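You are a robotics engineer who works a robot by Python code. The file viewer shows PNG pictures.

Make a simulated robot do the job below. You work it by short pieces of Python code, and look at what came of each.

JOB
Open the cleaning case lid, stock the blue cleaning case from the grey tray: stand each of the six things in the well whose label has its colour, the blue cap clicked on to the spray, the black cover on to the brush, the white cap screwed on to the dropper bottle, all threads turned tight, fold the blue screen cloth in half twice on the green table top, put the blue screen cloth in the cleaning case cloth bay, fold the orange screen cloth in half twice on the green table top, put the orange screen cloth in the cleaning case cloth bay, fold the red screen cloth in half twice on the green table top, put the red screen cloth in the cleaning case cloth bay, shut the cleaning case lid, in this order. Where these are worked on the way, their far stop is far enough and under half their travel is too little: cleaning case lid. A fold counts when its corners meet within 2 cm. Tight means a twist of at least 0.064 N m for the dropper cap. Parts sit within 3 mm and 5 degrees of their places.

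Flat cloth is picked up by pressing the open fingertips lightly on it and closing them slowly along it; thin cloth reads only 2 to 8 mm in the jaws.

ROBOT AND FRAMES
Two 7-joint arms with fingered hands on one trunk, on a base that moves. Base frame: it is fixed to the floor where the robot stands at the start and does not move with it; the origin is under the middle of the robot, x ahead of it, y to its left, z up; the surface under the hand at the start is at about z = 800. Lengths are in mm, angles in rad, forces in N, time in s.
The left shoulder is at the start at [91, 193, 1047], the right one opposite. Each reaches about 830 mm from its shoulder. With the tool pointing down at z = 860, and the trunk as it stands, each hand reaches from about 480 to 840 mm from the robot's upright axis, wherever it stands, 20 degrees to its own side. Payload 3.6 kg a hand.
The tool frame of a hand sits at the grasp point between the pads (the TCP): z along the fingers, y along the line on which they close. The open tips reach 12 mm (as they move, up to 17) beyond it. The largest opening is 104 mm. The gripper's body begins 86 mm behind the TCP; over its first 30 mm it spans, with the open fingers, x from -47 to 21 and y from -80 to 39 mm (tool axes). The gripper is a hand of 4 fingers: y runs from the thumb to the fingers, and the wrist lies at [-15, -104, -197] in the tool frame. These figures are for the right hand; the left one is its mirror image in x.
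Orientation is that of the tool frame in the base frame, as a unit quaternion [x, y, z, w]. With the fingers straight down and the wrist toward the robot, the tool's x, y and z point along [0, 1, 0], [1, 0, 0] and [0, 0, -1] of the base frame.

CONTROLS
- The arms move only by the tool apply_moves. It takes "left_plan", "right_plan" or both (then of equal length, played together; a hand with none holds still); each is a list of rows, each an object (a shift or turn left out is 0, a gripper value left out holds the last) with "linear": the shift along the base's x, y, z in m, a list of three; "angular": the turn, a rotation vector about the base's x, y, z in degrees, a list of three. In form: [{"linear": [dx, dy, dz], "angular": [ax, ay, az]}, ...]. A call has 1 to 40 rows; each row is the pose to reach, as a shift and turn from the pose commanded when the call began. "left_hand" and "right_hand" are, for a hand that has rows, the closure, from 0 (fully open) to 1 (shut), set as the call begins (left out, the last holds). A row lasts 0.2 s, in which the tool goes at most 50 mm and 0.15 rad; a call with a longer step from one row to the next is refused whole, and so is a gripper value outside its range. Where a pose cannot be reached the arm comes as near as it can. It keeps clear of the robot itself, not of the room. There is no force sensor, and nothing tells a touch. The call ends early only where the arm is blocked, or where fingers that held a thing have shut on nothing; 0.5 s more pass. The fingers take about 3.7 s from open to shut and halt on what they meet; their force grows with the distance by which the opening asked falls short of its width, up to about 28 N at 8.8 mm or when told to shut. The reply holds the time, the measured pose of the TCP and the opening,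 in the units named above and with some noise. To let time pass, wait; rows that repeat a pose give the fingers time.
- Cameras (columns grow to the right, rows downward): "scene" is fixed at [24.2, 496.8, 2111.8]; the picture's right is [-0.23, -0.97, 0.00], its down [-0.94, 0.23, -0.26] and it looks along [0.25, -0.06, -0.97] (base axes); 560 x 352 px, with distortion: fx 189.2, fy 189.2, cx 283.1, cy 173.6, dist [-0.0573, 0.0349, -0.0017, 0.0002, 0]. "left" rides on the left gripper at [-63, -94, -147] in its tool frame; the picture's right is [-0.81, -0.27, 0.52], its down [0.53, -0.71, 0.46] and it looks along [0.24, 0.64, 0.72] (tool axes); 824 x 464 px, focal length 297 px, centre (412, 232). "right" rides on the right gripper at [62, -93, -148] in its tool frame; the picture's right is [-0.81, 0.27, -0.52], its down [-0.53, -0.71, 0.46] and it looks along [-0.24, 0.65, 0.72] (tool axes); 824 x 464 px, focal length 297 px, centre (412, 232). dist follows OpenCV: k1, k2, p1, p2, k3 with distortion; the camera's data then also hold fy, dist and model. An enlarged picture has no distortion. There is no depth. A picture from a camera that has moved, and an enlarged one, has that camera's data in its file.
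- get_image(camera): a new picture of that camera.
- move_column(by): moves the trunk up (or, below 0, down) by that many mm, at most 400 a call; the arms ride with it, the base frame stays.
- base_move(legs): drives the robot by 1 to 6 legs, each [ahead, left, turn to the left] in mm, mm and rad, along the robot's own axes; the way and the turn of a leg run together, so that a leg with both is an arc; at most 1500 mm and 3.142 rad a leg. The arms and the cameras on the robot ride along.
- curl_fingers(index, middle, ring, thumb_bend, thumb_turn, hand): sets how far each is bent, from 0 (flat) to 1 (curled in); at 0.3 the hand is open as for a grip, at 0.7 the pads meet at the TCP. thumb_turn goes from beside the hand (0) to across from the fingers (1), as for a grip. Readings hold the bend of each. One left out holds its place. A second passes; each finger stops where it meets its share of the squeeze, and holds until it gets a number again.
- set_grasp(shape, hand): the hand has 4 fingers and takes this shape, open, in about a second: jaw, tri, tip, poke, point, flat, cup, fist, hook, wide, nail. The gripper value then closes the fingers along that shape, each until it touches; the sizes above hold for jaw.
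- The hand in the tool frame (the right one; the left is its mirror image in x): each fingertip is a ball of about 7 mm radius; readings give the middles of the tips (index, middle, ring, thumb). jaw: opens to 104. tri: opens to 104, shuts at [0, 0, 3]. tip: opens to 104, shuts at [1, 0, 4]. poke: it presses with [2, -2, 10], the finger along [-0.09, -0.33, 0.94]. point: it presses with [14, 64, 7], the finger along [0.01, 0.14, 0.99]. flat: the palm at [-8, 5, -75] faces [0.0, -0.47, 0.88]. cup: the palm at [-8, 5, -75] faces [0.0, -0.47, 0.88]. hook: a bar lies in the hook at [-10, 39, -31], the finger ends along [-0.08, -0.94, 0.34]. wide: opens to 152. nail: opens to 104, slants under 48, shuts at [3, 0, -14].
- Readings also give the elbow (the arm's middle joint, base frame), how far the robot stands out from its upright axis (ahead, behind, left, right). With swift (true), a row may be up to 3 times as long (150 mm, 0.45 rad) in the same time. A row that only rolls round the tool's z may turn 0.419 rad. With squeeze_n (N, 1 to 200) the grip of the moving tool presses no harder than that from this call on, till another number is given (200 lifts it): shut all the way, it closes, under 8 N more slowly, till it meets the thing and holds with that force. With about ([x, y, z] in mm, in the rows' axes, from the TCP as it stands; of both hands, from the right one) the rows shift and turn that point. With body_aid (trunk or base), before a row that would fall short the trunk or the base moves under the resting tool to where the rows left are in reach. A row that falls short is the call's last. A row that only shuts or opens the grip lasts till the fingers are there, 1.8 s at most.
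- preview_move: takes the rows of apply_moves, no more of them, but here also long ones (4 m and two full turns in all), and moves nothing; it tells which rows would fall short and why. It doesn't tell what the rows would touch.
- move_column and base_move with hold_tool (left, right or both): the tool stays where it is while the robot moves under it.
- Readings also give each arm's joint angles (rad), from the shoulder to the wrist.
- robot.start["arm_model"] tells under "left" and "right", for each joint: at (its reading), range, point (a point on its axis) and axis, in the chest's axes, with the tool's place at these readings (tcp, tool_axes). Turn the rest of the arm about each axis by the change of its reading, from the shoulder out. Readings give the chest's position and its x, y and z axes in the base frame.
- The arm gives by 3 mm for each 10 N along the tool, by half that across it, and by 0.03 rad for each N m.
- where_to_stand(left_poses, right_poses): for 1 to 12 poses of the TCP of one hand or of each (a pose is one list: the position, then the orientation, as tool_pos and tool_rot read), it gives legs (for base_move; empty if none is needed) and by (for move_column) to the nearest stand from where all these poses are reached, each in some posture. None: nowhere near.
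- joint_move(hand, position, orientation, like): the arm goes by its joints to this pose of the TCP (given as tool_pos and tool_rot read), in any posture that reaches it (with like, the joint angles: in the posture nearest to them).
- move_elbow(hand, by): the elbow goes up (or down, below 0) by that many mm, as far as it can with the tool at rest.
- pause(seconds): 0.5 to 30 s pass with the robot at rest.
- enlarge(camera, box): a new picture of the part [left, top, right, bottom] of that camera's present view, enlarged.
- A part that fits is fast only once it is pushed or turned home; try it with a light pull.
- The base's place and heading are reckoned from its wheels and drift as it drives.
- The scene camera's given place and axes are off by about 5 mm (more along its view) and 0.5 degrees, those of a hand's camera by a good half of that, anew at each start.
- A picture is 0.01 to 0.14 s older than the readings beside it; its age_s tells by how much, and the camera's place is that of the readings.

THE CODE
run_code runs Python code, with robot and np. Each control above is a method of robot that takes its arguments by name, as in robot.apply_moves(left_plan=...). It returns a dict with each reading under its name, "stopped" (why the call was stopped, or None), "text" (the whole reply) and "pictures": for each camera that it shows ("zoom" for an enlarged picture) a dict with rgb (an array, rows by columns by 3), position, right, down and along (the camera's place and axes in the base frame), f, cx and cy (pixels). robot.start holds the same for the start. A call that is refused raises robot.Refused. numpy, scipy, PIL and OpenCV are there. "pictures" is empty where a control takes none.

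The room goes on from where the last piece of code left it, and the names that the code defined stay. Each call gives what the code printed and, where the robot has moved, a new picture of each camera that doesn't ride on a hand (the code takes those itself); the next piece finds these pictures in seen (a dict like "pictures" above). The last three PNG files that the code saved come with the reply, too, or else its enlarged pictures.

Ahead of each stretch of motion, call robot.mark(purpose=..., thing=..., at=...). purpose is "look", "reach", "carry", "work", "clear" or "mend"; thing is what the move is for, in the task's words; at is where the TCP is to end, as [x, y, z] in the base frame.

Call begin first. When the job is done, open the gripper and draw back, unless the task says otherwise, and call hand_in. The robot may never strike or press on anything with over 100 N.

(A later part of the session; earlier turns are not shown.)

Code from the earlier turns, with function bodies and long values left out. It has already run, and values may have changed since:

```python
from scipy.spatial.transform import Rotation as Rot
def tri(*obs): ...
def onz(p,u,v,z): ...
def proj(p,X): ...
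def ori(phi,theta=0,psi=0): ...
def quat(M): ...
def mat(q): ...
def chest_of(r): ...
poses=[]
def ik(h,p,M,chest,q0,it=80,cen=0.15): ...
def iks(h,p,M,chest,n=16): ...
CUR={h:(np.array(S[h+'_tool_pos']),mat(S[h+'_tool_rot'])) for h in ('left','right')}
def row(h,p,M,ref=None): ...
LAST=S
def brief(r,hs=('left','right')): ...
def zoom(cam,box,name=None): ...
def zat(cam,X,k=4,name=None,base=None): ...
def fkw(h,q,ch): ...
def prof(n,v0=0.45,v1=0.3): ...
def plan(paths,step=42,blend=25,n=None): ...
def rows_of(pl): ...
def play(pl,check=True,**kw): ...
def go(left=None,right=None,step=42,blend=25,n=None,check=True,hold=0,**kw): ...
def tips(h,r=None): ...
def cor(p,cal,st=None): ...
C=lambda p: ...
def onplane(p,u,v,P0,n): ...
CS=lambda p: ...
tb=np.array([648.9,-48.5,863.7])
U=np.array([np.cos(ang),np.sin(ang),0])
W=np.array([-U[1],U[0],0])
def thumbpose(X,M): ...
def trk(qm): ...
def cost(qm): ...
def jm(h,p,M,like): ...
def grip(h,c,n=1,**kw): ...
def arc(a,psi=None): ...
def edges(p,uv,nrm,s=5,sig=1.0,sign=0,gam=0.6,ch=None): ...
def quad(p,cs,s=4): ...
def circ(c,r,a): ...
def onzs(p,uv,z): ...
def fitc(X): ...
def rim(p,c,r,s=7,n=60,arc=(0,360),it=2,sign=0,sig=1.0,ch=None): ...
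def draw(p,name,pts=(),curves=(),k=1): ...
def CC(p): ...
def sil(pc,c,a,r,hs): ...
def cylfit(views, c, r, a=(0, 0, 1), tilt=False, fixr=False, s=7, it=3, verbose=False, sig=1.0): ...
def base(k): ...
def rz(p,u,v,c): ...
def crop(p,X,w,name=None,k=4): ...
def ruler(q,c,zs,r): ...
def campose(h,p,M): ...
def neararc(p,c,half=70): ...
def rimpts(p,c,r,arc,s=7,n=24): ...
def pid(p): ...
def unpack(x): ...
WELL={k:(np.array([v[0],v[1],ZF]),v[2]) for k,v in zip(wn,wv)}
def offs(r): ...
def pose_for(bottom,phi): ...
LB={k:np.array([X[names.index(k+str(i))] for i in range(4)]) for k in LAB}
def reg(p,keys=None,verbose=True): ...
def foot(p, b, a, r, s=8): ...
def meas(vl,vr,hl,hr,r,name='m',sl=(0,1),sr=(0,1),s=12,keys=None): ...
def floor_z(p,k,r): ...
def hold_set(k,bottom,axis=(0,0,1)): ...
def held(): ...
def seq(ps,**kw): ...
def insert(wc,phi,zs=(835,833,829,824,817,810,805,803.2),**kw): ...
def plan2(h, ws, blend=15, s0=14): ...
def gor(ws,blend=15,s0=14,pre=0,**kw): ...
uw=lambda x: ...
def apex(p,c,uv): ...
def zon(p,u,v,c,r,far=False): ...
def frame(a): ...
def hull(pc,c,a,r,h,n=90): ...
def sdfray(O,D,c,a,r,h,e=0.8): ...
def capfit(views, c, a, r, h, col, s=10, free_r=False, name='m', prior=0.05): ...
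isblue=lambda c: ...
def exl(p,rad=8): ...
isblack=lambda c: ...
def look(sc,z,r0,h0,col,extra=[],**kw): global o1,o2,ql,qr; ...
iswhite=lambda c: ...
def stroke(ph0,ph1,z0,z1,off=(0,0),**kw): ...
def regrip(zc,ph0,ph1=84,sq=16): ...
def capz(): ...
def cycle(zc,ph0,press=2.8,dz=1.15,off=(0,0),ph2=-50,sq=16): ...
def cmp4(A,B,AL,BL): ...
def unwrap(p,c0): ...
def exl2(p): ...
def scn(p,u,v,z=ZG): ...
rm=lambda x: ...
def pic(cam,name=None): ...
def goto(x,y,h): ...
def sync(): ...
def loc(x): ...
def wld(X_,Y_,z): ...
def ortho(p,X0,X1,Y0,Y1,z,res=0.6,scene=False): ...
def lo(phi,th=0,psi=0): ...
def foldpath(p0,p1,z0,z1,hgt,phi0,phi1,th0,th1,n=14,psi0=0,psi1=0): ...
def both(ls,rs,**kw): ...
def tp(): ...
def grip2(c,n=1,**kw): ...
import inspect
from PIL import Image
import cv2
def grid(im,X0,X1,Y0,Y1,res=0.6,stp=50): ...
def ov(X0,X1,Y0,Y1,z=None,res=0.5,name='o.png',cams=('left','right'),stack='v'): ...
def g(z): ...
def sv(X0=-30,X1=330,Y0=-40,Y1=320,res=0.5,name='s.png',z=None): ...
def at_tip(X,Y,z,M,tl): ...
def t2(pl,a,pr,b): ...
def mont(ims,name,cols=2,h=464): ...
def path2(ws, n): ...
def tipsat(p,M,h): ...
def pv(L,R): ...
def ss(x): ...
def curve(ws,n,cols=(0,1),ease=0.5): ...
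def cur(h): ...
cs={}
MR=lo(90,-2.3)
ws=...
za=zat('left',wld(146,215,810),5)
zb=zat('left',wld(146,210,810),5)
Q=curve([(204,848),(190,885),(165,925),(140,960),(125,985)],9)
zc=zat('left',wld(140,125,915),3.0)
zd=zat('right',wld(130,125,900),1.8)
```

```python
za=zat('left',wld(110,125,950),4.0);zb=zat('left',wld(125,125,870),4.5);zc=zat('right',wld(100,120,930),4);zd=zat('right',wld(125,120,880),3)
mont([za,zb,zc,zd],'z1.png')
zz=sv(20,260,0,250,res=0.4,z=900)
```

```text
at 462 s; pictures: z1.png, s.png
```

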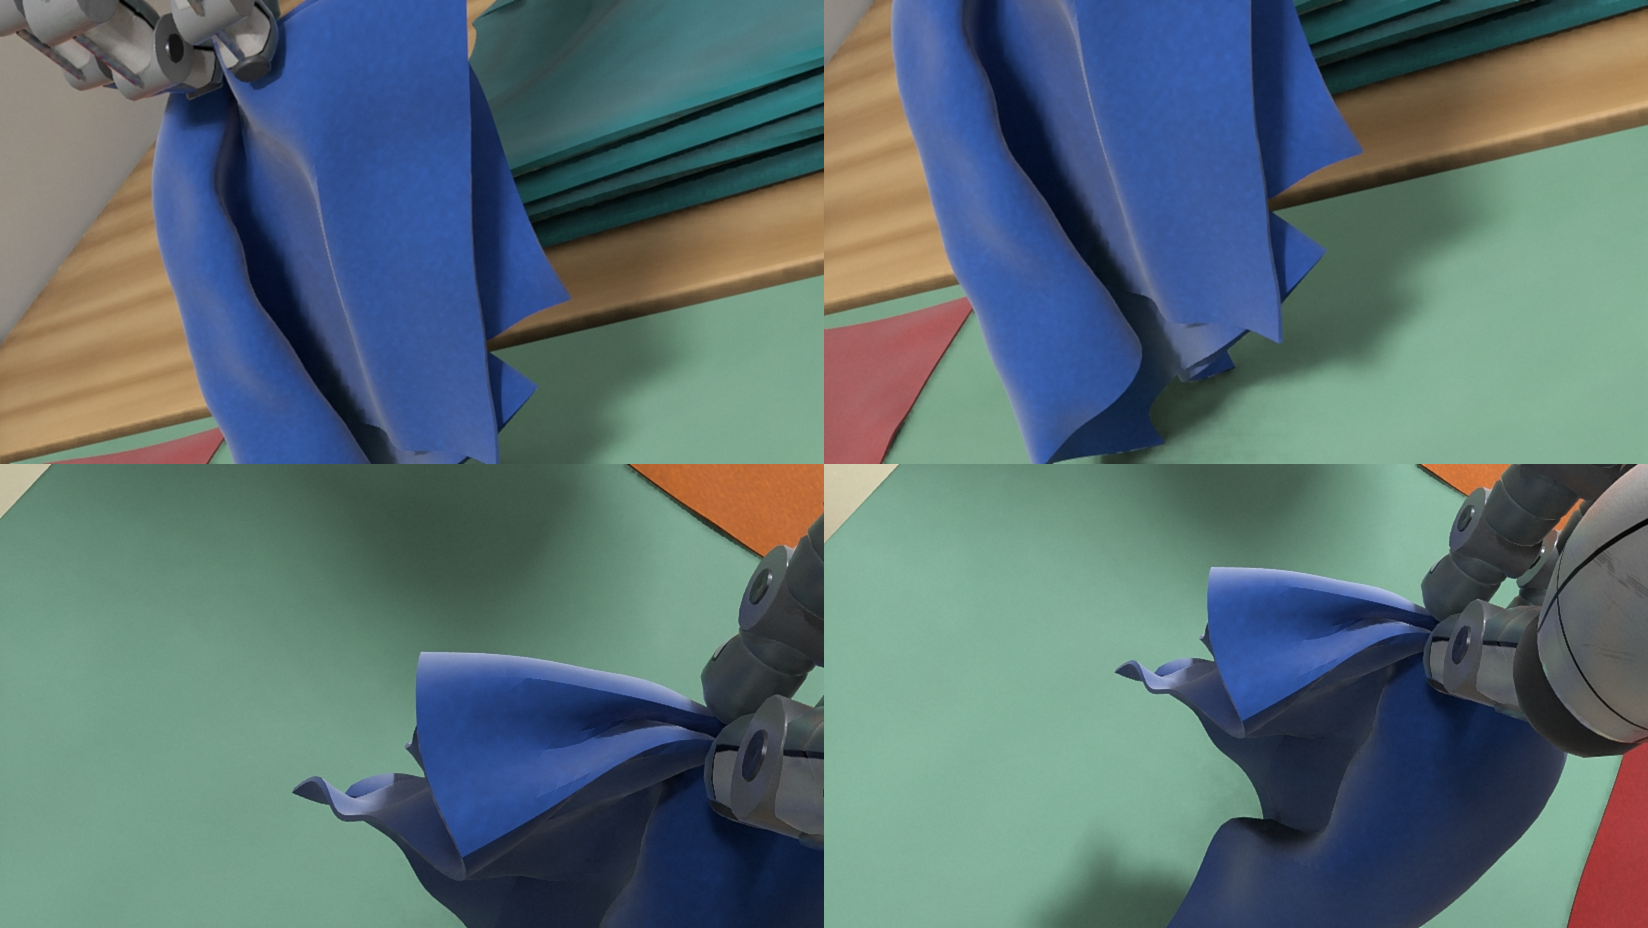

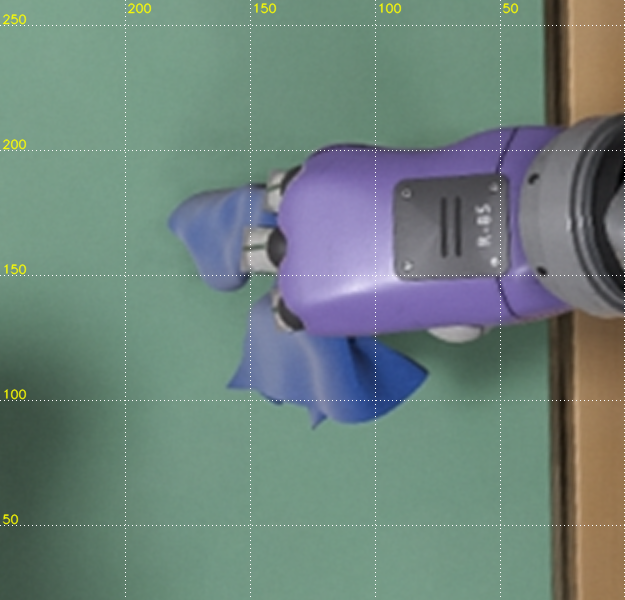

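```python
Ps={'P1':(537,152),'P2':(501,252),'P3':(457,343),'P4':(409,368),'P5':(341,443),'P6':(218,463)}
Qs={'Q1':(292,208),'Q2':(324,207),'Q3':(376,174),'Q4':(388,104),'Q5':(418,273)}
for a,u in Ps.items():
    for b,v in Qs.items():
        X,res=tri((C(zb),*u),(C(zd),*v))
        if res[0]<4: print(a,b,loc(X).round(1),X[2].round(1),res[0])
cam=C(zb);
for a,u in Ps.items():
    X=onplane(cam,*u,wld(0,130,0),wld(0,1,0)-wld(0,0,0));print(a,'on Y=130',loc(X).round(0),X[2].round(0))
pl=pic('left');pr=pic('right');mont([pl,pr],'z2.png',1)
```

```text
P1 Q1 [ 93. 115.] 881.8 0.31659624304595363
P2 Q2 [102.  124.9] 863.9 0.6193212132725472
P3 Q3 [110.2 144. ] 853.2 0.29124358032597186
P3 Q4 [100.9 160.4] 865.5 0.8512341204685075
P4 Q5 [137.9 127.6] 835.3 2.2618141358920814
P1 on Y=130 [ 85. 130.] 891.0
P2 on Y=130 [100. 130.] 867.0
P3 on Y=130 [118. 130.] 843.0
P4 on Y=130 [134. 130.] 837.0
P5 on Y=130 [164. 130.] 813.0
P6 on Y=130 [209. 130.] 810.0
at 462 s; pictures: z2.png
```

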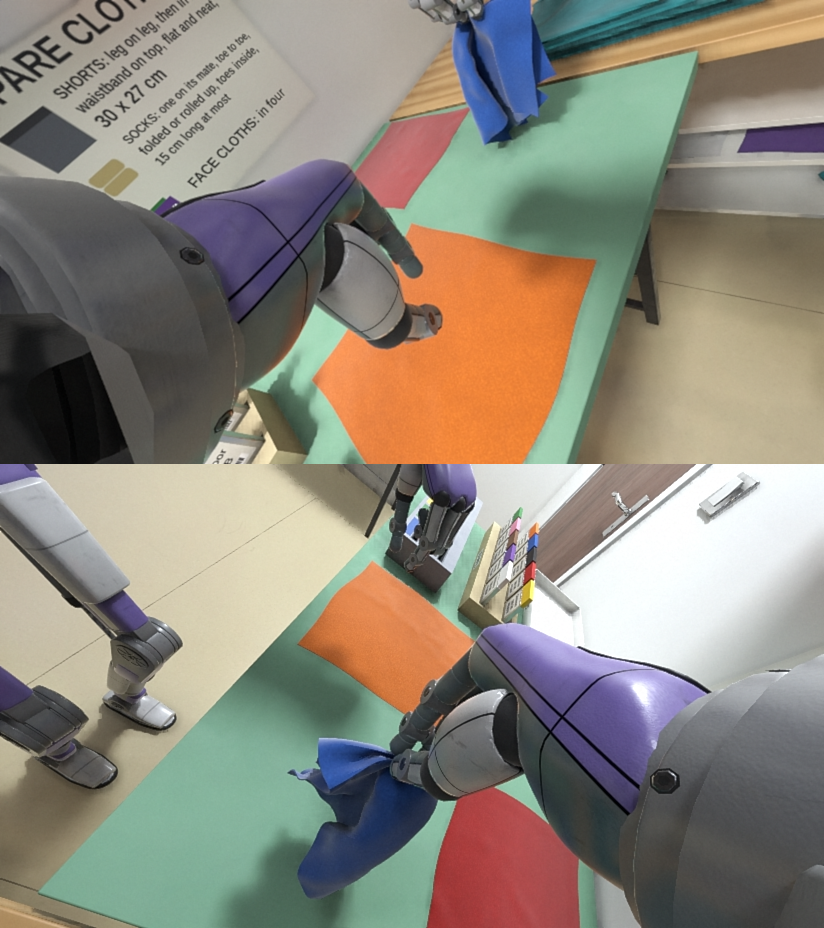

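```python
print(WELL);print(tb,U,W)
for k,v in WELL.items():
    d=np.array(v)[:2]-tb[:2];print(k,(d@U[:2]).round(0),(d@W[:2]).round(0))
def cw(u,w,z): p=tb+u*U+w*W;return np.array([p[0],p[1],z])
zz=zoom('scene',[300,55,500,180],'z1.png')
poses=[list(cw(72,w,z))+list(quat(ori(73,t))) for w,z,t in ((-215,985,0),(-123,925,0),(-45,822,0))]
print(robot.where_to_stand(right_poses=poses)['text'])
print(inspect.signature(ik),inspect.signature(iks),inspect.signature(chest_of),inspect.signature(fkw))
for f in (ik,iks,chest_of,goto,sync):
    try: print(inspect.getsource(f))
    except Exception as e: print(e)
```

```text
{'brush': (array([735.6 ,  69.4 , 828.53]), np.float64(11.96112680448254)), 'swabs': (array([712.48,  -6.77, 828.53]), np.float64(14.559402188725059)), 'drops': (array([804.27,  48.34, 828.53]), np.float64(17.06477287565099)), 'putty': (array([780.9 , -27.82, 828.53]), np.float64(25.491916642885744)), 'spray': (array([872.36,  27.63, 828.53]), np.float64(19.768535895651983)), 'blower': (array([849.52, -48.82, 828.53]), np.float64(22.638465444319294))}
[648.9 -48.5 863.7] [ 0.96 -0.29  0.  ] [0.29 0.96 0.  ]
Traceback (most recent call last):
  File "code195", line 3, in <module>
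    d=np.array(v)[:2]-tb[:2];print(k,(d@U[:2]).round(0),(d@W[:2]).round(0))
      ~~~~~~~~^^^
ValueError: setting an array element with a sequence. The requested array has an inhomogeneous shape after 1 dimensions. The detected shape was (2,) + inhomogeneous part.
at 462 s; pictures: none, as the robot has not moved
```

```python
for k,v in WELL.items():
    d=np.array(v[0])[:2]-tb[:2];print(k,(d@U[:2]).round(0),(d@W[:2]).round(0),round(float(v[1])))
def cw(u,w,z): p=tb+u*U+w*W;return np.array([p[0],p[1],z])
zz=zoom('scene',[300,55,500,180],'z1.png')
poses=[[float(x) for x in list(cw(72,w,z))+list(quat(ori(73,t)))] for w,z,t in ((-215,985,0),(-123,925,0),(-45,822,0))]
print(robot.where_to_stand(right_poses=poses)['text'])
```

```text
brush 48.0 138.0 12
swabs 49.0 59.0 15
drops 120.0 138.0 17
putty 120.0 58.0 25
spray 191.0 138.0 20
blower 192.0 58.0 23
legs: [[-75.0, -75.0, 0.0]]
by: 0.0
at 462 s; pictures: scene, z1.png
```

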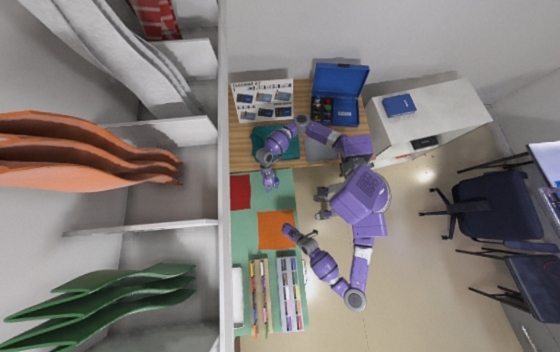

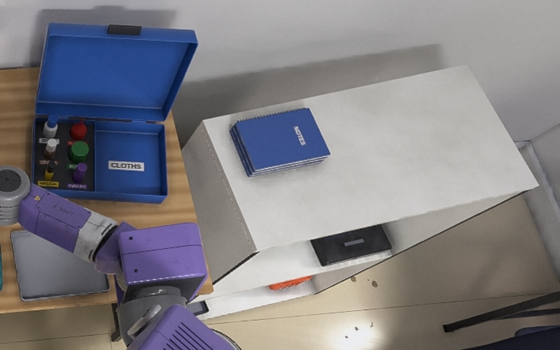

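```python
F=onz(zz,315,292,0);print('floor corner',F)
for z_ in (900,1000,1100,1150,1200):
    print(z_,[onz(zz,*uv,z_)[:2].round(0).tolist() for uv in ((538,187),(257,250),(203,120))])
print('table right edge',onz(zz,195,215,801),onz(zz,213,290,801))
ch0=chest_of(LAST);x0,y0,h0=LAST['robot x, y, heading'];q0=LAST['right_joint angles'];print(q0)
def chest_at(x,y,h):
    Rz=Rot.from_euler('z',h-h0).as_matrix();return (Rz@(ch0[0]-[x0,y0,0])+[x,y,0],Rz@ch0[1])
for st_ in ((114,37,1.0),(114,37,0.8),(114,37,0.6),(114,37,0.4),(114,37,0.2)):
    ch=chest_at(*st_);q=np.array(q0);out=[]
    for w,z in ((-215,985),(-123,925),(-45,822)):
        q,e,mg,Pj=ik('right',cw(72,w,z),ori(73,0),ch,q);out.append((round(e,1),round(mg.min(),2),Pj[3].round(0).tolist()))
    print(st_,out)
```

```text
floor corner [  385.98 -1182.95     0.  ]
900 [[365.0, -1154.0], [371.0, -371.0], [764.0, -374.0]]
1000 [[337.0, -1018.0], [342.0, -299.0], [703.0, -302.0]]
1100 [[309.0, -882.0], [313.0, -227.0], [642.0, -230.0]]
1150 [[295.0, -814.0], [299.0, -192.0], [611.0, -194.0]]
1200 [[281.0, -746.0], [285.0, -156.0], [581.0, -158.0]]
table right edge [ 538.44 -313.7   801.  ] [ 318.1  -282.63  801.  ]
[1.805, 0.749, -1.274, 1.625, 1.845, -1.285, -0.792]
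(114, 37, 1.0) [(np.float64(0.0), np.float64(0.06), [356.0, -318.0, 1167.0]), (np.float64(0.0), np.float64(0.14), [379.0, -312.0, 1161.0]), (np.float64(0.0), np.float64(0.32), [433.0, -290.0, 1135.0])]
(114, 37, 0.8) [(np.float64(0.0), np.float64(0.29), [350.0, -354.0, 1176.0]), (np.float64(0.0), np.float64(0.41), [386.0, -345.0, 1174.0]), (np.float64(0.0), np.float64(0.44), [465.0, -307.0, 1180.0])]
(114, 37, 0.6) [(np.float64(0.0), np.float64(0.55), [349.0, -384.0, 1192.0]), (np.float64(0.0), np.float64(0.65), [397.0, -367.0, 1198.0]), (np.float64(0.0), np.float64(0.53), [469.0, -323.0, 1176.0])]
(114, 37, 0.4) [(np.float64(0.0), np.float64(0.63), [351.0, -404.0, 1205.0]), (np.float64(0.0), np.float64(0.73), [398.0, -383.0, 1183.0]), (np.float64(0.0), np.float64(1.0), [438.0, -338.0, 1100.0])]
(114, 37, 0.2) [(np.float64(0.0), np.float64(0.67), [352.0, -412.0, 1164.0]), (np.float64(0.0), np.float64(0.79), [390.0, -379.0, 1116.0]), (np.float64(0.0), np.float64(0.91), [420.0, -320.0, 1050.0])]
at 462 s; pictures: none, as the robot has not moved
```

```python
robot.mark(purpose='carry',thing='blue screen cloth',at=cw(72,-45,822).tolist())
Q=curve([(146,125,985,90),(135,105,1015,84),(115,60,1038,72),(95,20,1042,62)],7,cols=(0,1,2))
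play({'right':[(wld(x,y,z),lo(f,-1)) for x,y,z,f in Q]})
r=goto(113.6,37.1,0.70)
for h in ('left','right'): CUR[h]=(np.array(r[h+'_tool_pos'],float),mat(r[h+'_tool_rot']));print(h,CUR[h][0])
sync()
pr=pic('right','z2.png')
print(LB if 'LB' in globals() else None)
```

```text
right at [ 387.8  444.2 1041.9] err [-0.31  0.24 -0.1 ] ang [0.19 0.34 0.08] open 0.0 t 463.7
base [104.8, 37.5, 0.711] None [141.7, 66.6, 1202.8] [0.6807, 0.5879, -0.437] t 465.9
left [304.8 442.7 930.5]
right [ 580.7  180.8 1041.9]
left moved since [-0.5  0.1 -0.2]
right moved since [-0.8  1.2 -0. ]
{'brush': array([[729.75, 100.43, 829.1 ],
       [713.31,  46.74, 829.1 ],
       [699.65,  50.93, 829.03],
       [716.04, 104.65, 829.1 ]]), 'swabs': array([[703.93,  25.01, 828.98],
       [687.57, -28.62, 828.94],
       [674.12, -24.52, 829.09],
       [690.48,  28.94, 829.15]]), 'putty': array([[760.52,   7.61, 828.95],
       [744.15, -46.08, 828.89],
       [732.42, -42.41, 829.03],
       [748.6 ,  11.23, 829.  ]]), 'blower': array([[833.5 , -14.75, 828.9 ],
       [817.21, -68.55, 828.94],
       [803.65, -64.26, 828.91],
       [820.11, -10.56, 828.95]]), 'spray': array([[859.97,  60.71, 829.05],
       [843.55,   6.93, 829.  ],
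       [829.73,  11.16, 828.99],
       [846.15,  65.01, 829.04]]), 'drops': array([[791.82,  81.23, 828.94],
       [775.91,  27.76, 828.96],
       [765.79,  30.88, 829.08],
       [780.6 ,  84.31, 828.67]])}
at 466 s; pictures: scene, z2.png
```

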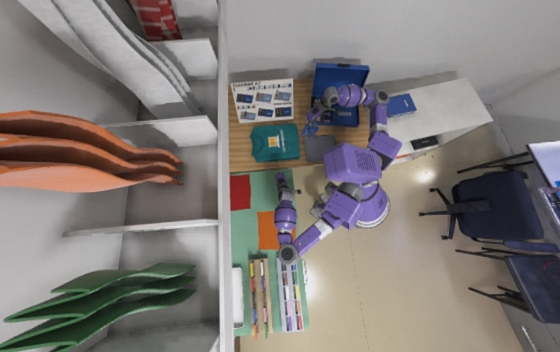

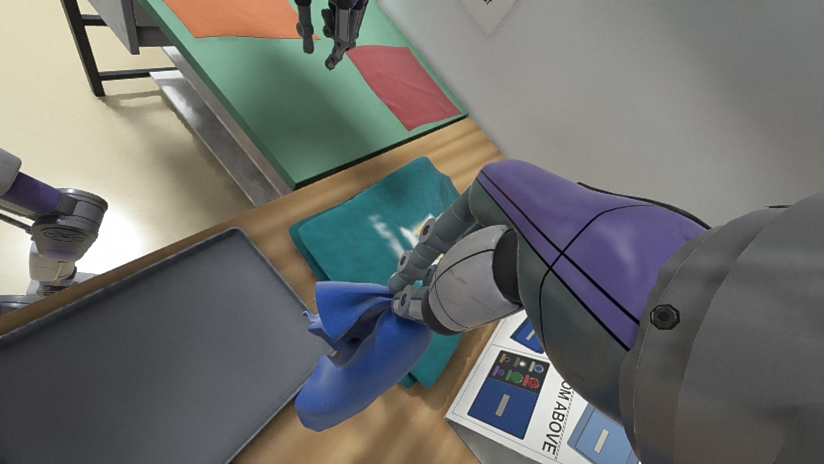

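```python
p0=CUR['right'][0];f0=np.degrees(np.arctan2(CUR['right'][1][1,1],CUR['right'][1][0,1]));print(f0)
e=cw(72,-235,1000)
Q=curve([(p0[0],p0[1],p0[2],f0),(582,-20,1042,92),(605,-190,1030,80),(e[0],e[1],e[2],73)],15,cols=(0,1,2))
play({'right':[(np.array(q[:3]),ori(q[3],-1)) for q in Q]})
pr=pic('right')
def caseov(p,name,z=844,box=((0,-182),(226,-182),(226,183),(0,183))):
    im=p['rgb'].copy();pc=C(p)
    def poly(P,col):
        P=np.array(P);uv=proj(pc,np.vstack([P[i]+(P[(i+1)%len(P)]-P[i])*np.linspace(0,1,20)[:,None] for i in range(len(P))]))
        for u,v in uv:
            if 0<=u<824 and 0<=v<464: cv2.circle(im,(int(round(u)),int(round(v))),1,col,-1)
    poly([cw(u,w,z) for u,w in box],(255,255,0))
    for k,Q_ in LB.items(): poly(Q_,(255,0,0))
    Image.fromarray(im).save(name)
caseov(pr,'z2.png')
```

```text
104.85654100711258
right at [ 650.1 -294.8  999.5] err [ 1.22 -0.52 -0.5 ] ang [ 0.12  0.3  -0.14] open 0.0 t 470.3
at 470 s; pictures: scene, z2.png
```

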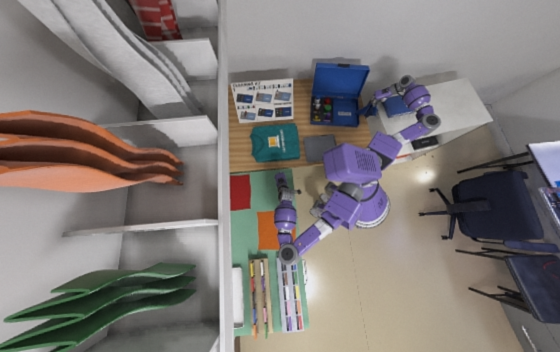

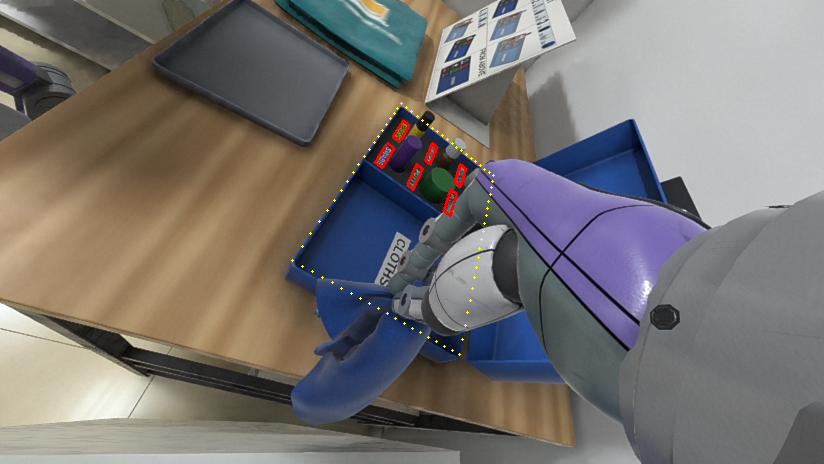

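```python
Q=curve([(-235,1000,-1),(-205,972,-1),(-170,956,-1),(-122,935,-2),(-88,910,-3),(-64,875,-5),(-50,845,-7),(-43,826,-8)],16)
play({'right':[(cw(75,w,z),ori(73,t)) for w,z,t in Q]})
pr=pic('right','z2.png')
def co(p,u0,u1,w0,w1,z,res=0.4):
    pc=C(p) if p.get('cam','')!='scene' and np.linalg.norm(p['position']-[24,497,2112])>50 else p
    us=np.arange(u1,u0,-res);ws=np.arange(w1,w0,-res)
    P=tb[None,None,:]+us[:,None,None]*U+ws[None,:,None]*W;P[...,2]=z
    uv=proj(pc,P.reshape(-1,3)).reshape(len(us),len(ws),2).astype(np.float32)
    return grid(cv2.remap(p['rgb'],uv[...,0],uv[...,1],cv2.INTER_CUBIC),u0,u1,w0,w1,res)
Image.fromarray(co(pr,-20,240,-200,40,806)).save('o.png')
```

```text
right at [ 708.9 -112.8  825.4] err [ 0.89 -1.21 -0.6 ] ang [0.01 0.08 0.05] open 0.0 t 478.3
at 478 s; pictures: scene, z2.png, o.png
```

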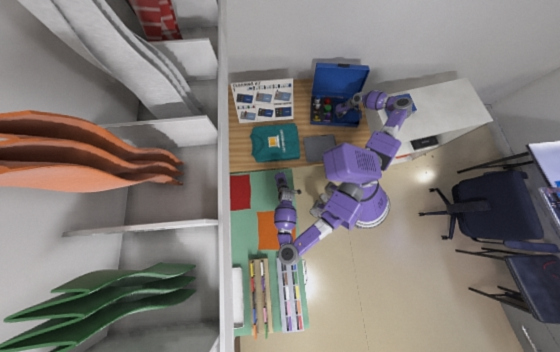

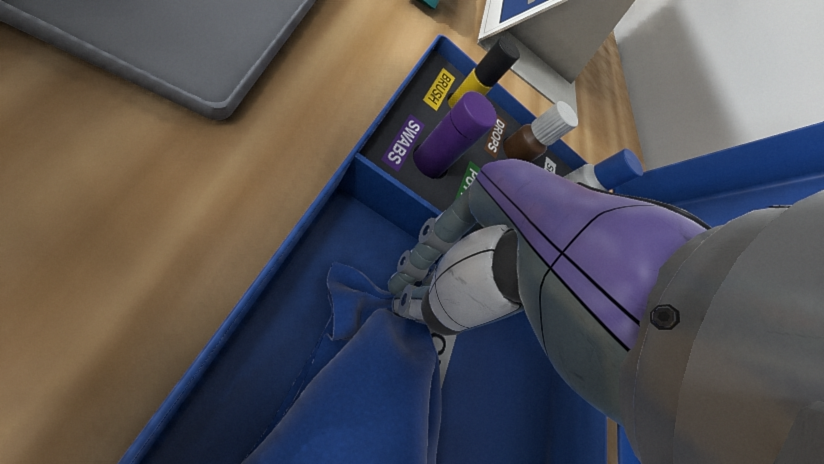

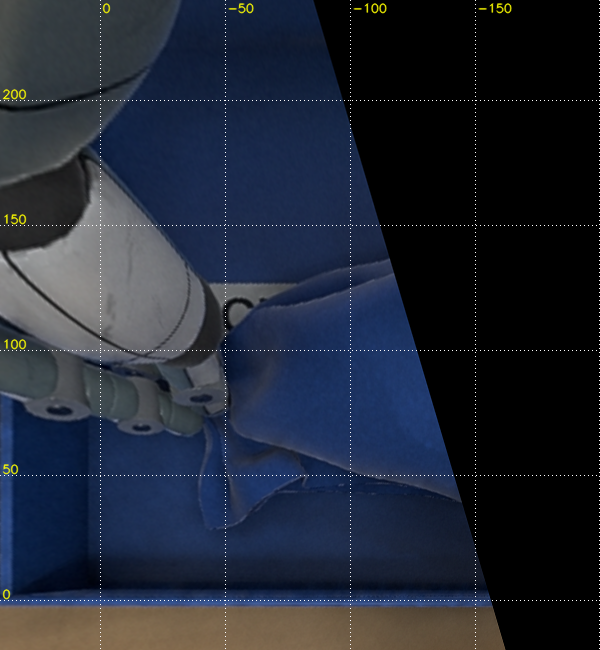

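```python
robot.mark(purpose='clear',thing='blue screen cloth',at=cw(95,-95,930).tolist())
ws=[(75,-43,826,-8),(75,-42,827,-8),(75,-40,829,-8),(75,-39,833,-8),(76,-41,848,-6),(80,-52,872,-2),(86,-70,898,3),(92,-88,918,7),(95,-98,926,9)]
play({'right':[(cw(u,w,z),ori(73,t)) for u,w,z,t in ws]},right_hand=0.72)
pr=pic('right')
Image.fromarray(co(pr,-20,240,-200,40,810,0.35)).save('o.png')
zb=zat('right',cw(70,-110,810),1.8);mont([zb],'z2.png',1)
```

```text
right at [ 712.1 -170.3  926.5] err [ 1.08 -0.27  0.5 ] ang [0.17 0.04 0.05] open 30.7 t 481.7
at 482 s; pictures: scene, o.png, z2.png
```

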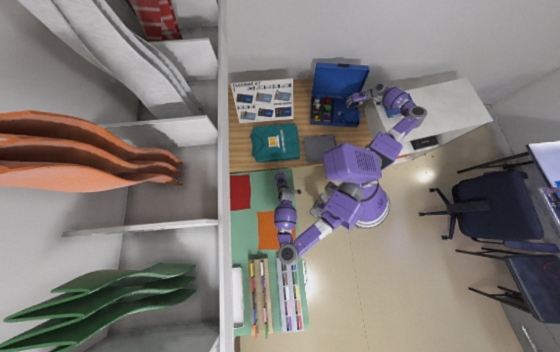

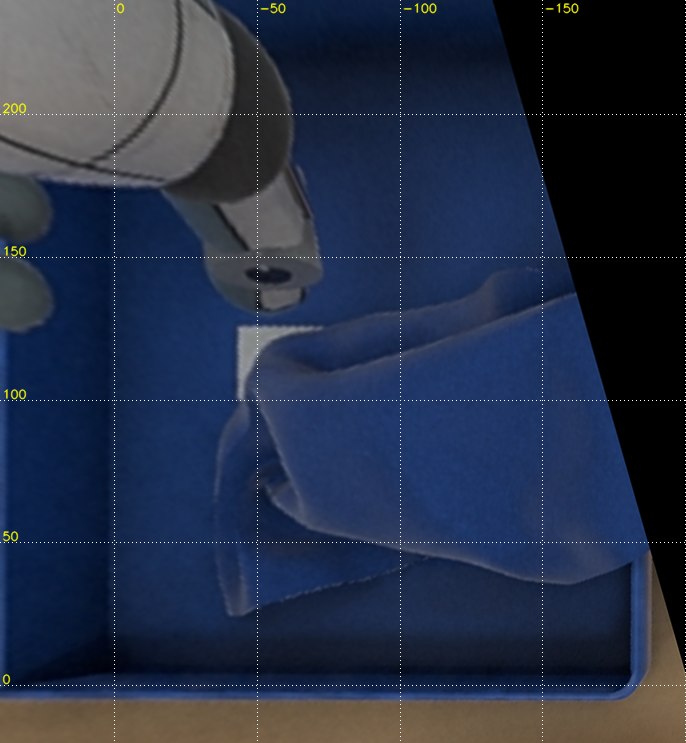

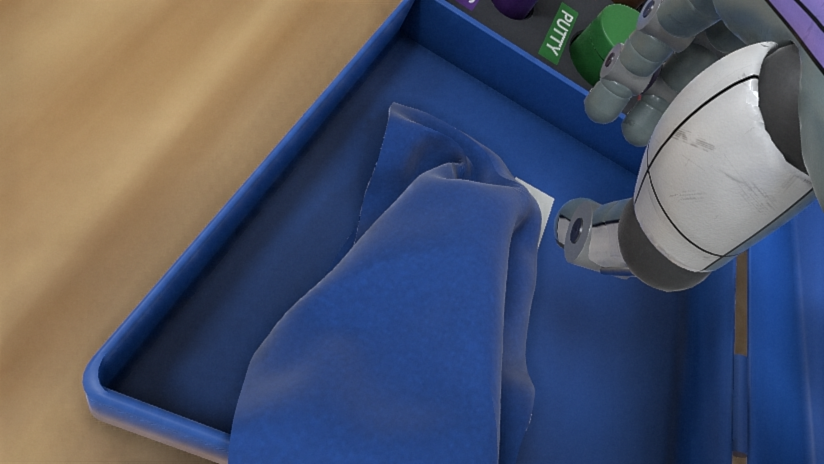

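```python
robot.mark(purpose='look',thing='blue screen cloth',at=cw(110,-170,950).tolist())
ws=[(99,-115,935,10),(104,-140,945,12),(108,-162,950,14),(110,-172,952,15)]
play({'right':[(cw(u,w,z),ori(73,t)) for u,w,z,t in ws]})
pr=pic('right')
Image.fromarray(co(pr,-20,240,-260,40,825,0.35)).save('o.png')
zb=zat('right',cw(80,-150,825),1.8);mont([zb],'z2.png',1)
zz=zoom('scene',[305,85,395,141],'z1.png')
```

```text
right at [ 704.2 -245.3  952.1] err [ 0.52 -0.12  0.1 ] ang [ 0.36  0.1  -0.03] open 30.7 t 483.0
at 483 s; pictures: scene, o.png, z2.png, z1.png
```

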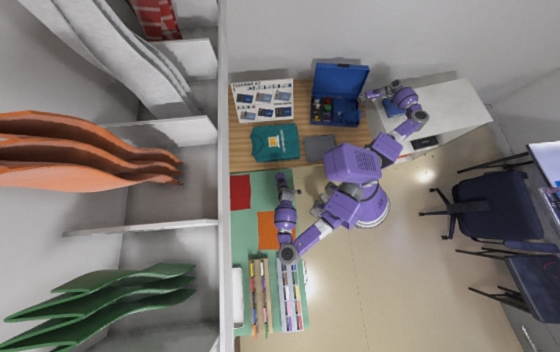

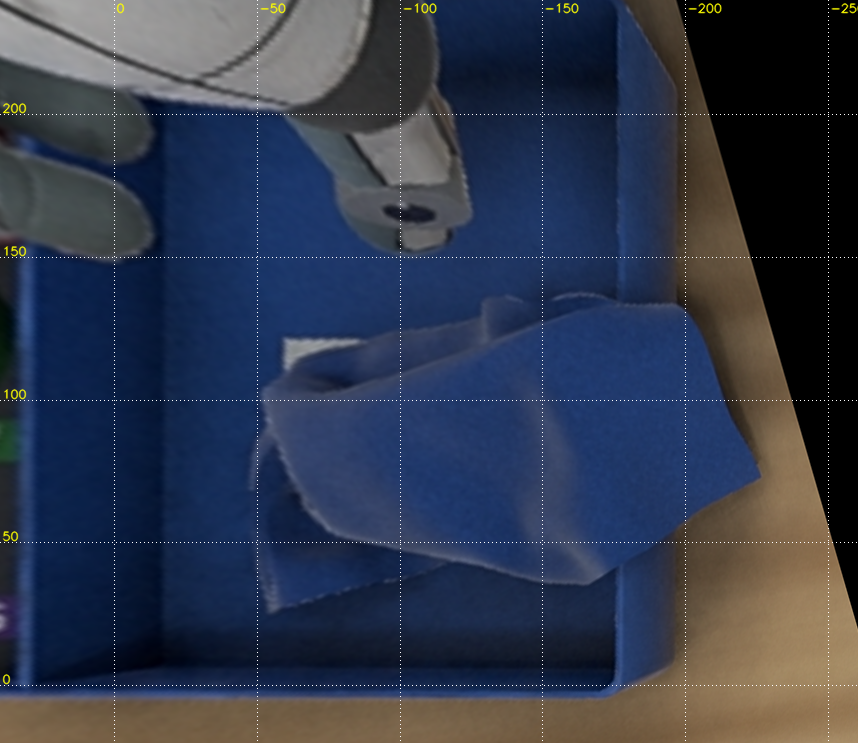

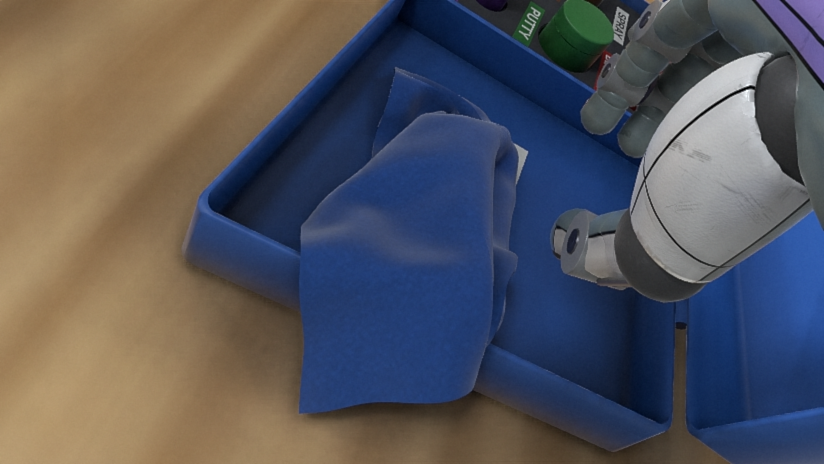

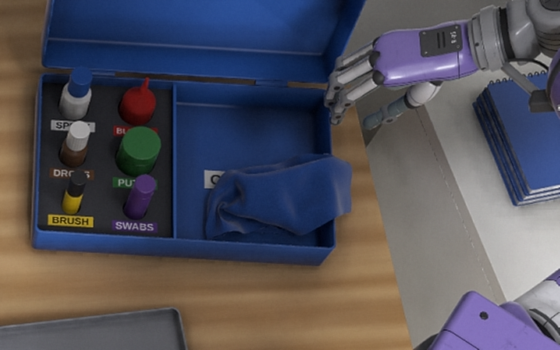

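```python
ch0=chest_of(LAST);x0,y0,h0=LAST['robot x, y, heading']
HDr=np.radians(81)
def chest_loc(Xb,Yb,hd=HDr,dz=0):
    b=wld(Xb,Yb,0);c=chest_at(b[0],b[1],hd);return (c[0]+[0,0,dz],c[1])
qL=np.array([1.323,0.316,-1.114,1.435,0.382,-1.206,0.904]);qR=np.array([1.576,0.813,-1.497,1.532,0.778,-0.791,0.836])
def trk(h,poses,ch,q):
    out=[];prevp=None
    for p,M in poses:
        q,e,mg,Pj=ik(h,p,M,ch,q,it=120)
        out.append('e%.0f m%.2f j%d el%s'%(e,mg.min(),mg.argmin(),np.r_[loc(Pj[3]),Pj[3][2]].round(0).astype(int).tolist()))
    return out
print('shoulder',[np.r_[loc(fkw(h,q,chest_loc(-350,227))[2][1]),fkw(h,q,chest_loc(-350,227))[2][1][2]].round(0) for h,q in (('left',qL),('right',qR))])
for Xb in (-350,-420,-480):
  for dz in (0,-100):
    ch=chest_loc(Xb,200,dz=dz);print('base',Xb,dz)
    print('  far ',trk('right',[(wld(200,150,860),lo(45)),(wld(250,140,811),lo(90)),(wld(205,80,940),lo(90)),(wld(205,250,822),lo(90,-20))],ch,qR))
    for ph in (30,45):
        print('  ou',ph,trk('right',[(wld(-16,157,900),lo(ph,30)),(wld(-16,157,830),lo(ph,55)),(wld(-16,157,802),lo(ph,75))],ch,qR))
```

```text
shoulder [array([-285.,  418., 1194.]), array([-285.,   32., 1194.])]
base -350 0
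  far  ['e0 m0.85 j3 el[-50, -156, 1064]', 'e0 m0.65 j1 el[-8, -47, 1056]', 'e0 m0.65 j5 el[-34, -160, 1104]', 'e0 m0.42 j1 el[7, 27, 1082]']
  ou 30 ['e26 m0.00 j3 el[-265, -226, 983]', 'e0 m0.40 j3 el[-287, -218, 973]', 'e0 m0.59 j6 el[-226, -178, 946]']
  ou 45 ['e11 m0.00 j3 el[-232, -262, 1039]', 'e0 m0.45 j3 el[-420, -115, 938]', 'e0 m0.73 j1 el[-387, -87, 912]']
base -350 -100
  far  ['e0 m0.75 j3 el[-33, -166, 1020]', 'e0 m0.66 j5 el[1, -82, 998]', 'e0 m0.54 j5 el[-22, -163, 1060]', 'e0 m0.49 j1 el[24, 7, 1040]']
  ou 30 ['e89 m0.00 j3 el[-192, -262, 959]', 'e0 m0.04 j3 el[-432, -140, 858]', 'e0 m0.43 j3 el[-456, -59, 839]']
  ou 45 ['e59 m0.00 j3 el[-184, -283, 1023]', 'e0 m0.09 j3 el[-378, -201, 878]', 'e0 m0.47 j3 el[-422, -99, 832]']
base -420 0
  far  ['e0 m0.87 j1 el[-92, -111, 1069]', 'e52 m0.00 j3 el[-55, 44, 1112]', 'e15 m0.00 j3 el[-42, 5, 1181]', 'e35 m0.19 j1 el[-69, 97, 1102]']
  ou 30 ['e0 m0.05 j3 el[-256, -227, 1008]', 'e0 m0.50 j3 el[-329, -204, 962]', 'e0 m0.50 j6 el[-258, -167, 950]']
  ou 45 ['e0 m0.13 j3 el[-252, -252, 1048]', 'e0 m0.57 j3 el[-417, -133, 919]', 'e0 m0.71 j1 el[-400, -80, 895]']
base -420 -100
  far  ['e0 m0.91 j1 el[-79, -124, 1021]', 'e27 m0.00 j3 el[-45, 41, 1063]', 'e16 m0.00 j3 el[-44, 5, 1134]', 'e15 m0.18 j1 el[-58, 98, 1055]']
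  ou 30 ['e36 m0.00 j3 el[-188, -241, 996]', 'e0 m0.15 j3 el[-328, -225, 883]', 'e0 m0.53 j3 el[-276, -211, 882]']
  ou 45 ['e10 m0.00 j3 el[-223, -264, 1003]', 'e0 m0.24 j3 el[-369, -212, 869]', 'e0 m0.60 j3 el[-430, -93, 806]']
base -480 0
  far  ['e0 m0.67 j1 el[-127, -50, 1082]', 'e111 m0.38 j3 el[-122, -3, 1083]', 'e39 m0.38 j3 el[-108, -36, 1147]', 'e94 m0.27 j1 el[-124, 76, 1099]']
  ou 30 ['e0 m0.23 j3 el[-284, -218, 1017]', 'e0 m0.63 j3 el[-365, -186, 950]', 'e0 m0.40 j6 el[-286, -151, 955]']
  ou 45 ['e0 m0.32 j3 el[-280, -238, 1050]', 'e0 m0.72 j3 el[-407, -151, 922]', 'e0 m0.73 j1 el[-400, -83, 893]']
base -480 -100
  far  ['e0 m0.73 j1 el[-118, -69, 1028]', 'e86 m0.00 j3 el[-105, 43, 1062]', 'e35 m0.00 j3 el[-104, 9, 1131]', 'e73 m0.00 j3 el[-127, 128, 1073]']
  ou 30 ['e0 m0.06 j3 el[-244, -227, 972]', 'e0 m0.30 j3 el[-375, -198, 858]', 'e0 m0.62 j6 el[-303, -199, 884]']
  ou 45 ['e0 m0.16 j3 el[-260, -249, 998]', 'e0 m0.40 j3 el[-374, -207, 866]', 'e0 m0.75 j3 el[-427, -107, 801]']
at 483 s; pictures: none, as the robot has not moved
```

```python
for f in (155,145,135):
    ps=[(cw(95,-182,920),ori(110,5)),(cw(80,-182,880),ori(f,0)),(cw(80,-182,853),ori(f,0)),(cw(60,-182,1100),ori(f-30,0))]
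    print(f,robot.preview_move(right_plan=[row('right',*x) for x in ps])['text'][:420])
pr=pic('right');pc=C(pr)
Image.fromarray(co(pr,0,200,-260,-60,844,0.25)).save('o.png')
```

```text
155 every row is in reach
right fingertips at the last pose, as now bent (base frame): [[636.0, -227.0, 1096.0], [650.0, -217.0, 1096.0], [664.0, -207.0, 1100.0], [667.0, -260.0, 1097.0]]
145 every row is in reach
right fingertips at the last pose, as now bent (base frame): [[639.0, -224.0, 1096.0], [654.0, -217.0, 1096.0], [670.0, -209.0, 1100.0], [663.0, -262.0, 1097.0]]
135 every row is in reach
right fingertips at the last pose, as now bent (base frame): [[642.0, -221.0, 1096.0], [659.0, -217.0, 1096.0], [675.0, -213.0, 1100.0], [660.0, -263.0, 1097.0]]
at 483 s; pictures: scene, o.png
```

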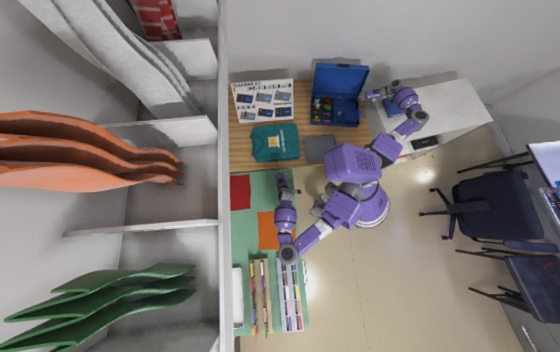

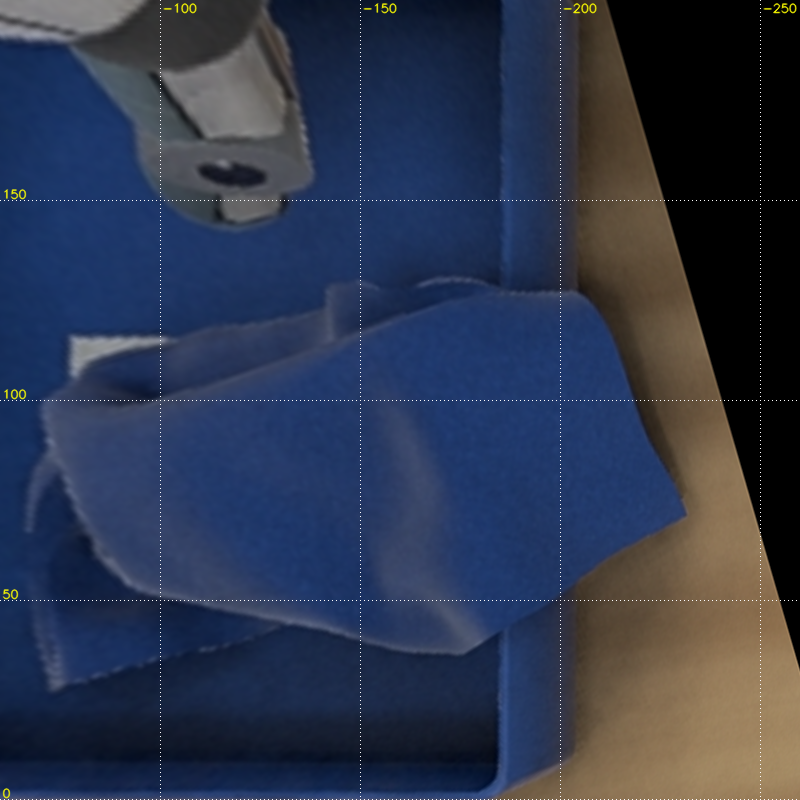

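```python
robot.mark(purpose='mend',thing='blue screen cloth',at=cw(74,-183,856).tolist())
ps=[]
for s in np.linspace(0,1,15)[1:]:
    e=0.5*s+0.5*ss(s)
    ps.append((cw(110-36*e,-172-11*e,952-80*ss(s)),ori(73+82.6*e,15-14.1*e)))
play({'right':ps})
MR=ori(155.6,0.9)
T=tips('right');print([((t-tb)@U).round(1) for t in T],[((t-tb)@W).round(1) for t in T],T[:,2])
pr=pic('right');Image.fromarray(co(pr,0,200,-260,-60,844,0.25)).save('o.png')
```

```text
right at [ 667.2 -245.5  872.3] err [ 1.17 -0.35  0.3 ] ang [-0.13  0.29 -0.09] open 30.7 t 486.2
[np.float64(52.6), np.float64(55.0), np.float64(57.0), np.float64(97.7)] [np.float64(-186.4), np.float64(-169.6), np.float64(-153.6), np.float64(-186.5)] [869.05 868.38 872.51 868.76]
at 486 s; pictures: scene, o.png
```

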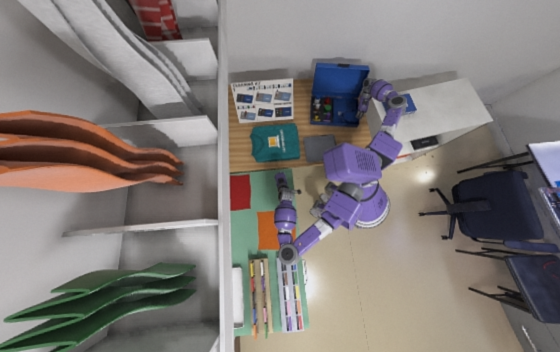

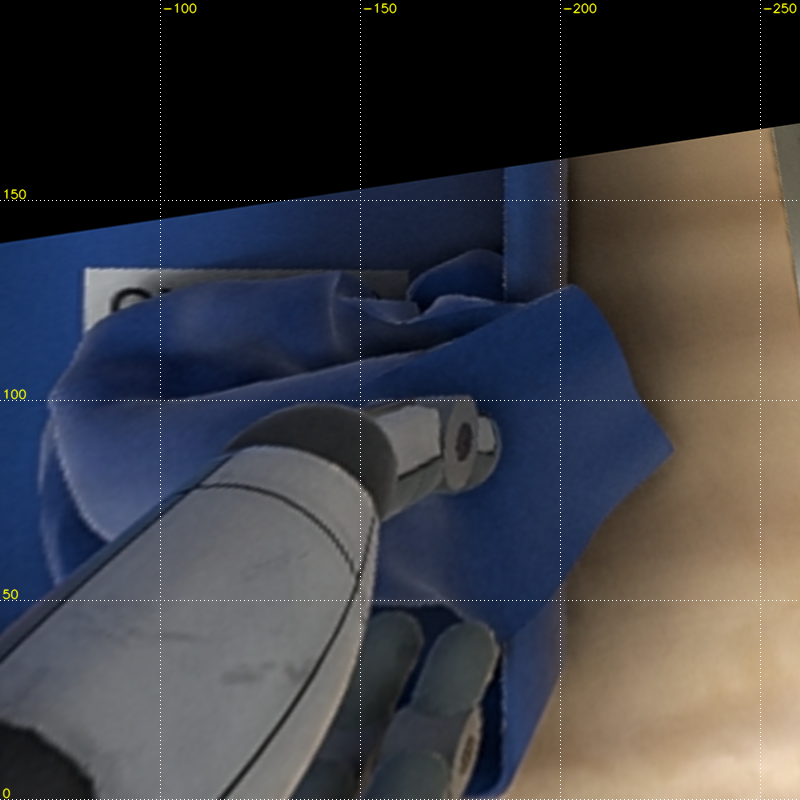

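```python
play({'right':[(cw(78,-183,z),MR) for z in (865,859,855)]})
print(tips('right')[:,2])
grip('right',1.0,n=5,squeeze_n=12)
play({'right':[(cw(78,-183+d,z),MR) for d,z in ((0,860),(1,870),(4,886),(10,905))]})
pr=pic('right','z2.png')
```

```text
right at [ 671.5 -247.1  858.6] err [ 1.64 -0.78  3.6 ] ang [-0.36  0.01 -0.25] open 30.7 t 487.3
[854.41 854.31 859.4  857.01]
right open 8.8 tips [[5.4, 6.7, 1.5], [-10.7, 7.9, 1.8], [-28.3, 7.0, 0.2], [-0.2, -1.9, -0.4]] pos [670.5, -247.3, 856.1] t 488.9 
right at [ 673.7 -237.4  905.5] err [ 0.91 -0.64  0.5 ] ang [-0.17  0.13 -0.19] open 0.0 t 490.3
STOPPED stopped in row 4 (right hand): the held thing left the tool; the commanded pose is now the measured one time_s: 490.3
left_tool_pos: [304.3, 443.0, 930.4]
left_tool_rot: [0.688, 0.721, 0.062, 0.061]
left_opening: 21.8
left_shape: tip
left_bend: [0.6, 0.93, 0.95, 0.61, 1.0]
left_fingertips: [[0.3, 17.5, 3.8], [8.9, -4.3, -46.2], [24.9, -7.5, -55.3], [-0.2, -19.8, 3.3]]
left_joint angles: [1.658, 1.405, -1.536, 2.374, 0.89, -0.635, 0.557]
left_elbow: [-112.0, 502.0, 1166.0]
right_tool_pos: [673.7, -23
at 490 s; pictures: scene, z2.png
```

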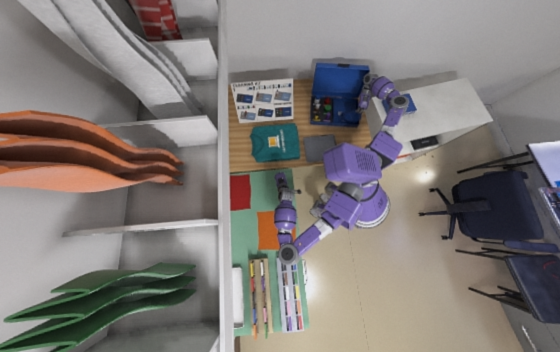

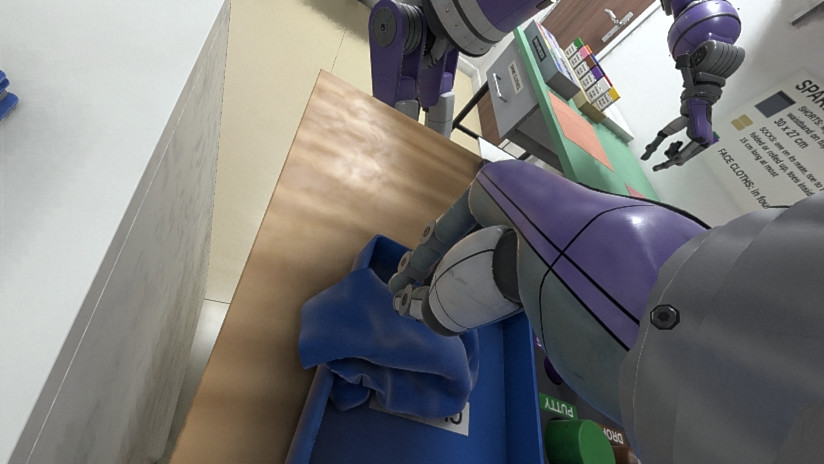

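```python
pr=pic('right');Image.fromarray(co(pr,-20,200,-260,-20,835,0.3)).save('o.png')
zb=zat('right',cw(80,-160,830),2.5);mont([zb],'z2.png',1)
```

```text
at 490 s; pictures: o.png, z2.png
```

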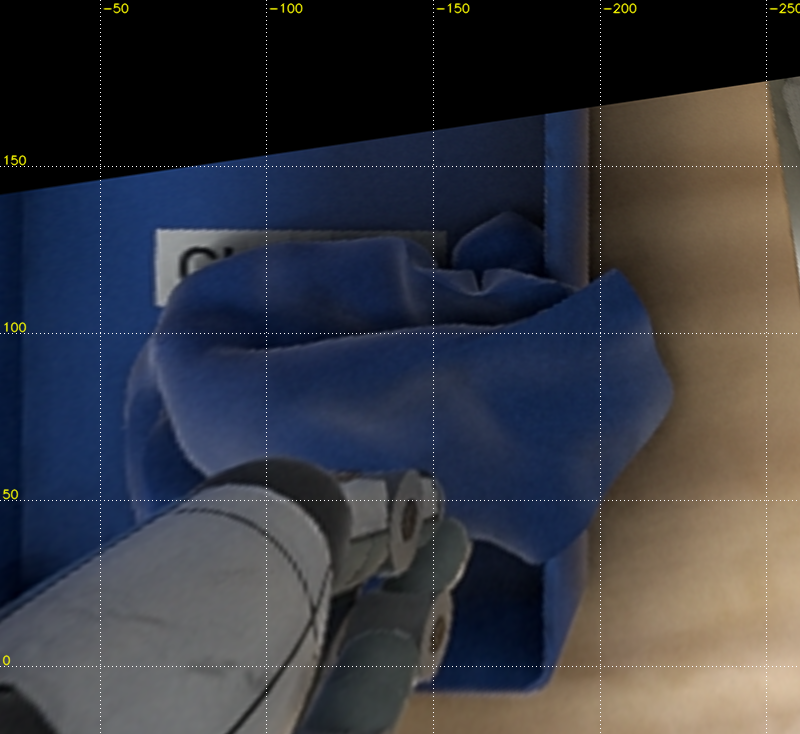

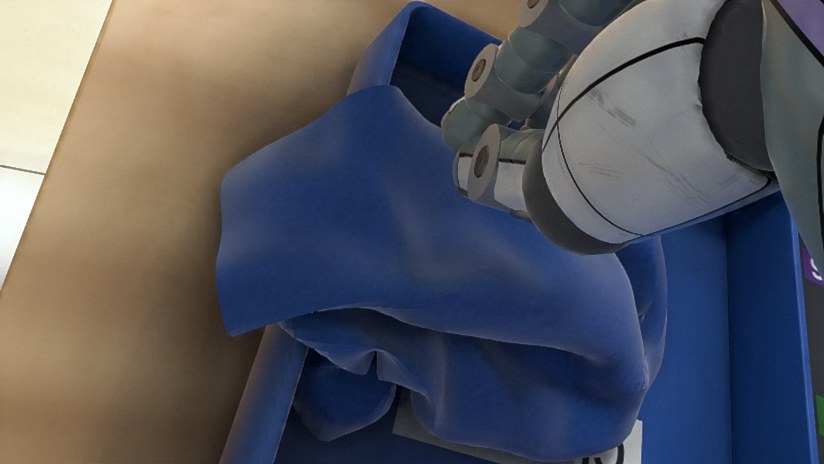

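```python
robot.mark(purpose='mend',thing='blue screen cloth',at=cw(78,-125,818).tolist())
MR=ori(150,0.5)
ws=[(78,-168,903),(78,-156,896),(78,-142,884),(78,-131,870),(78,-126,856),(78,-125,843),(78,-125,832),(78,-125,824),(78,-125,818.5)]
play({'right':[(cw(u,w,z),ori(155.6-5.6*min(1,i/4),0.5)) for i,(u,w,z) in enumerate(ws)]},right_hand=0.55)
print(tips('right')[:,2])
grip('right',1.0,n=8,squeeze_n=14)
play({'right':[(cw(78,-125,z),MR) for z in (824,836,856,884,915,940)]})
pr=pic('right','z2.png')
```

```text
right at [ 686.7 -190.8  819.3] err [-0.15  0.07  0.8 ] ang [0.23 0.11 0.  ] open 46.0 t 492.8
[816.06 816.2  819.96 816.31]
right open 0.0 tips [[4.0, 4.8, 5.0], [-11.2, 5.1, 4.2], [-27.0, 1.2, 1.2], [-0.4, -14.4, 2.4]] pos [685.6, -190.8, 820.6] t 496.5 
right at [ 686.8 -191.   940.4] err [-0.05 -0.13  0.4 ] ang [0.13 0.05 0.  ] open 0.0 t 498.2
at 498 s; pictures: scene, z2.png
```

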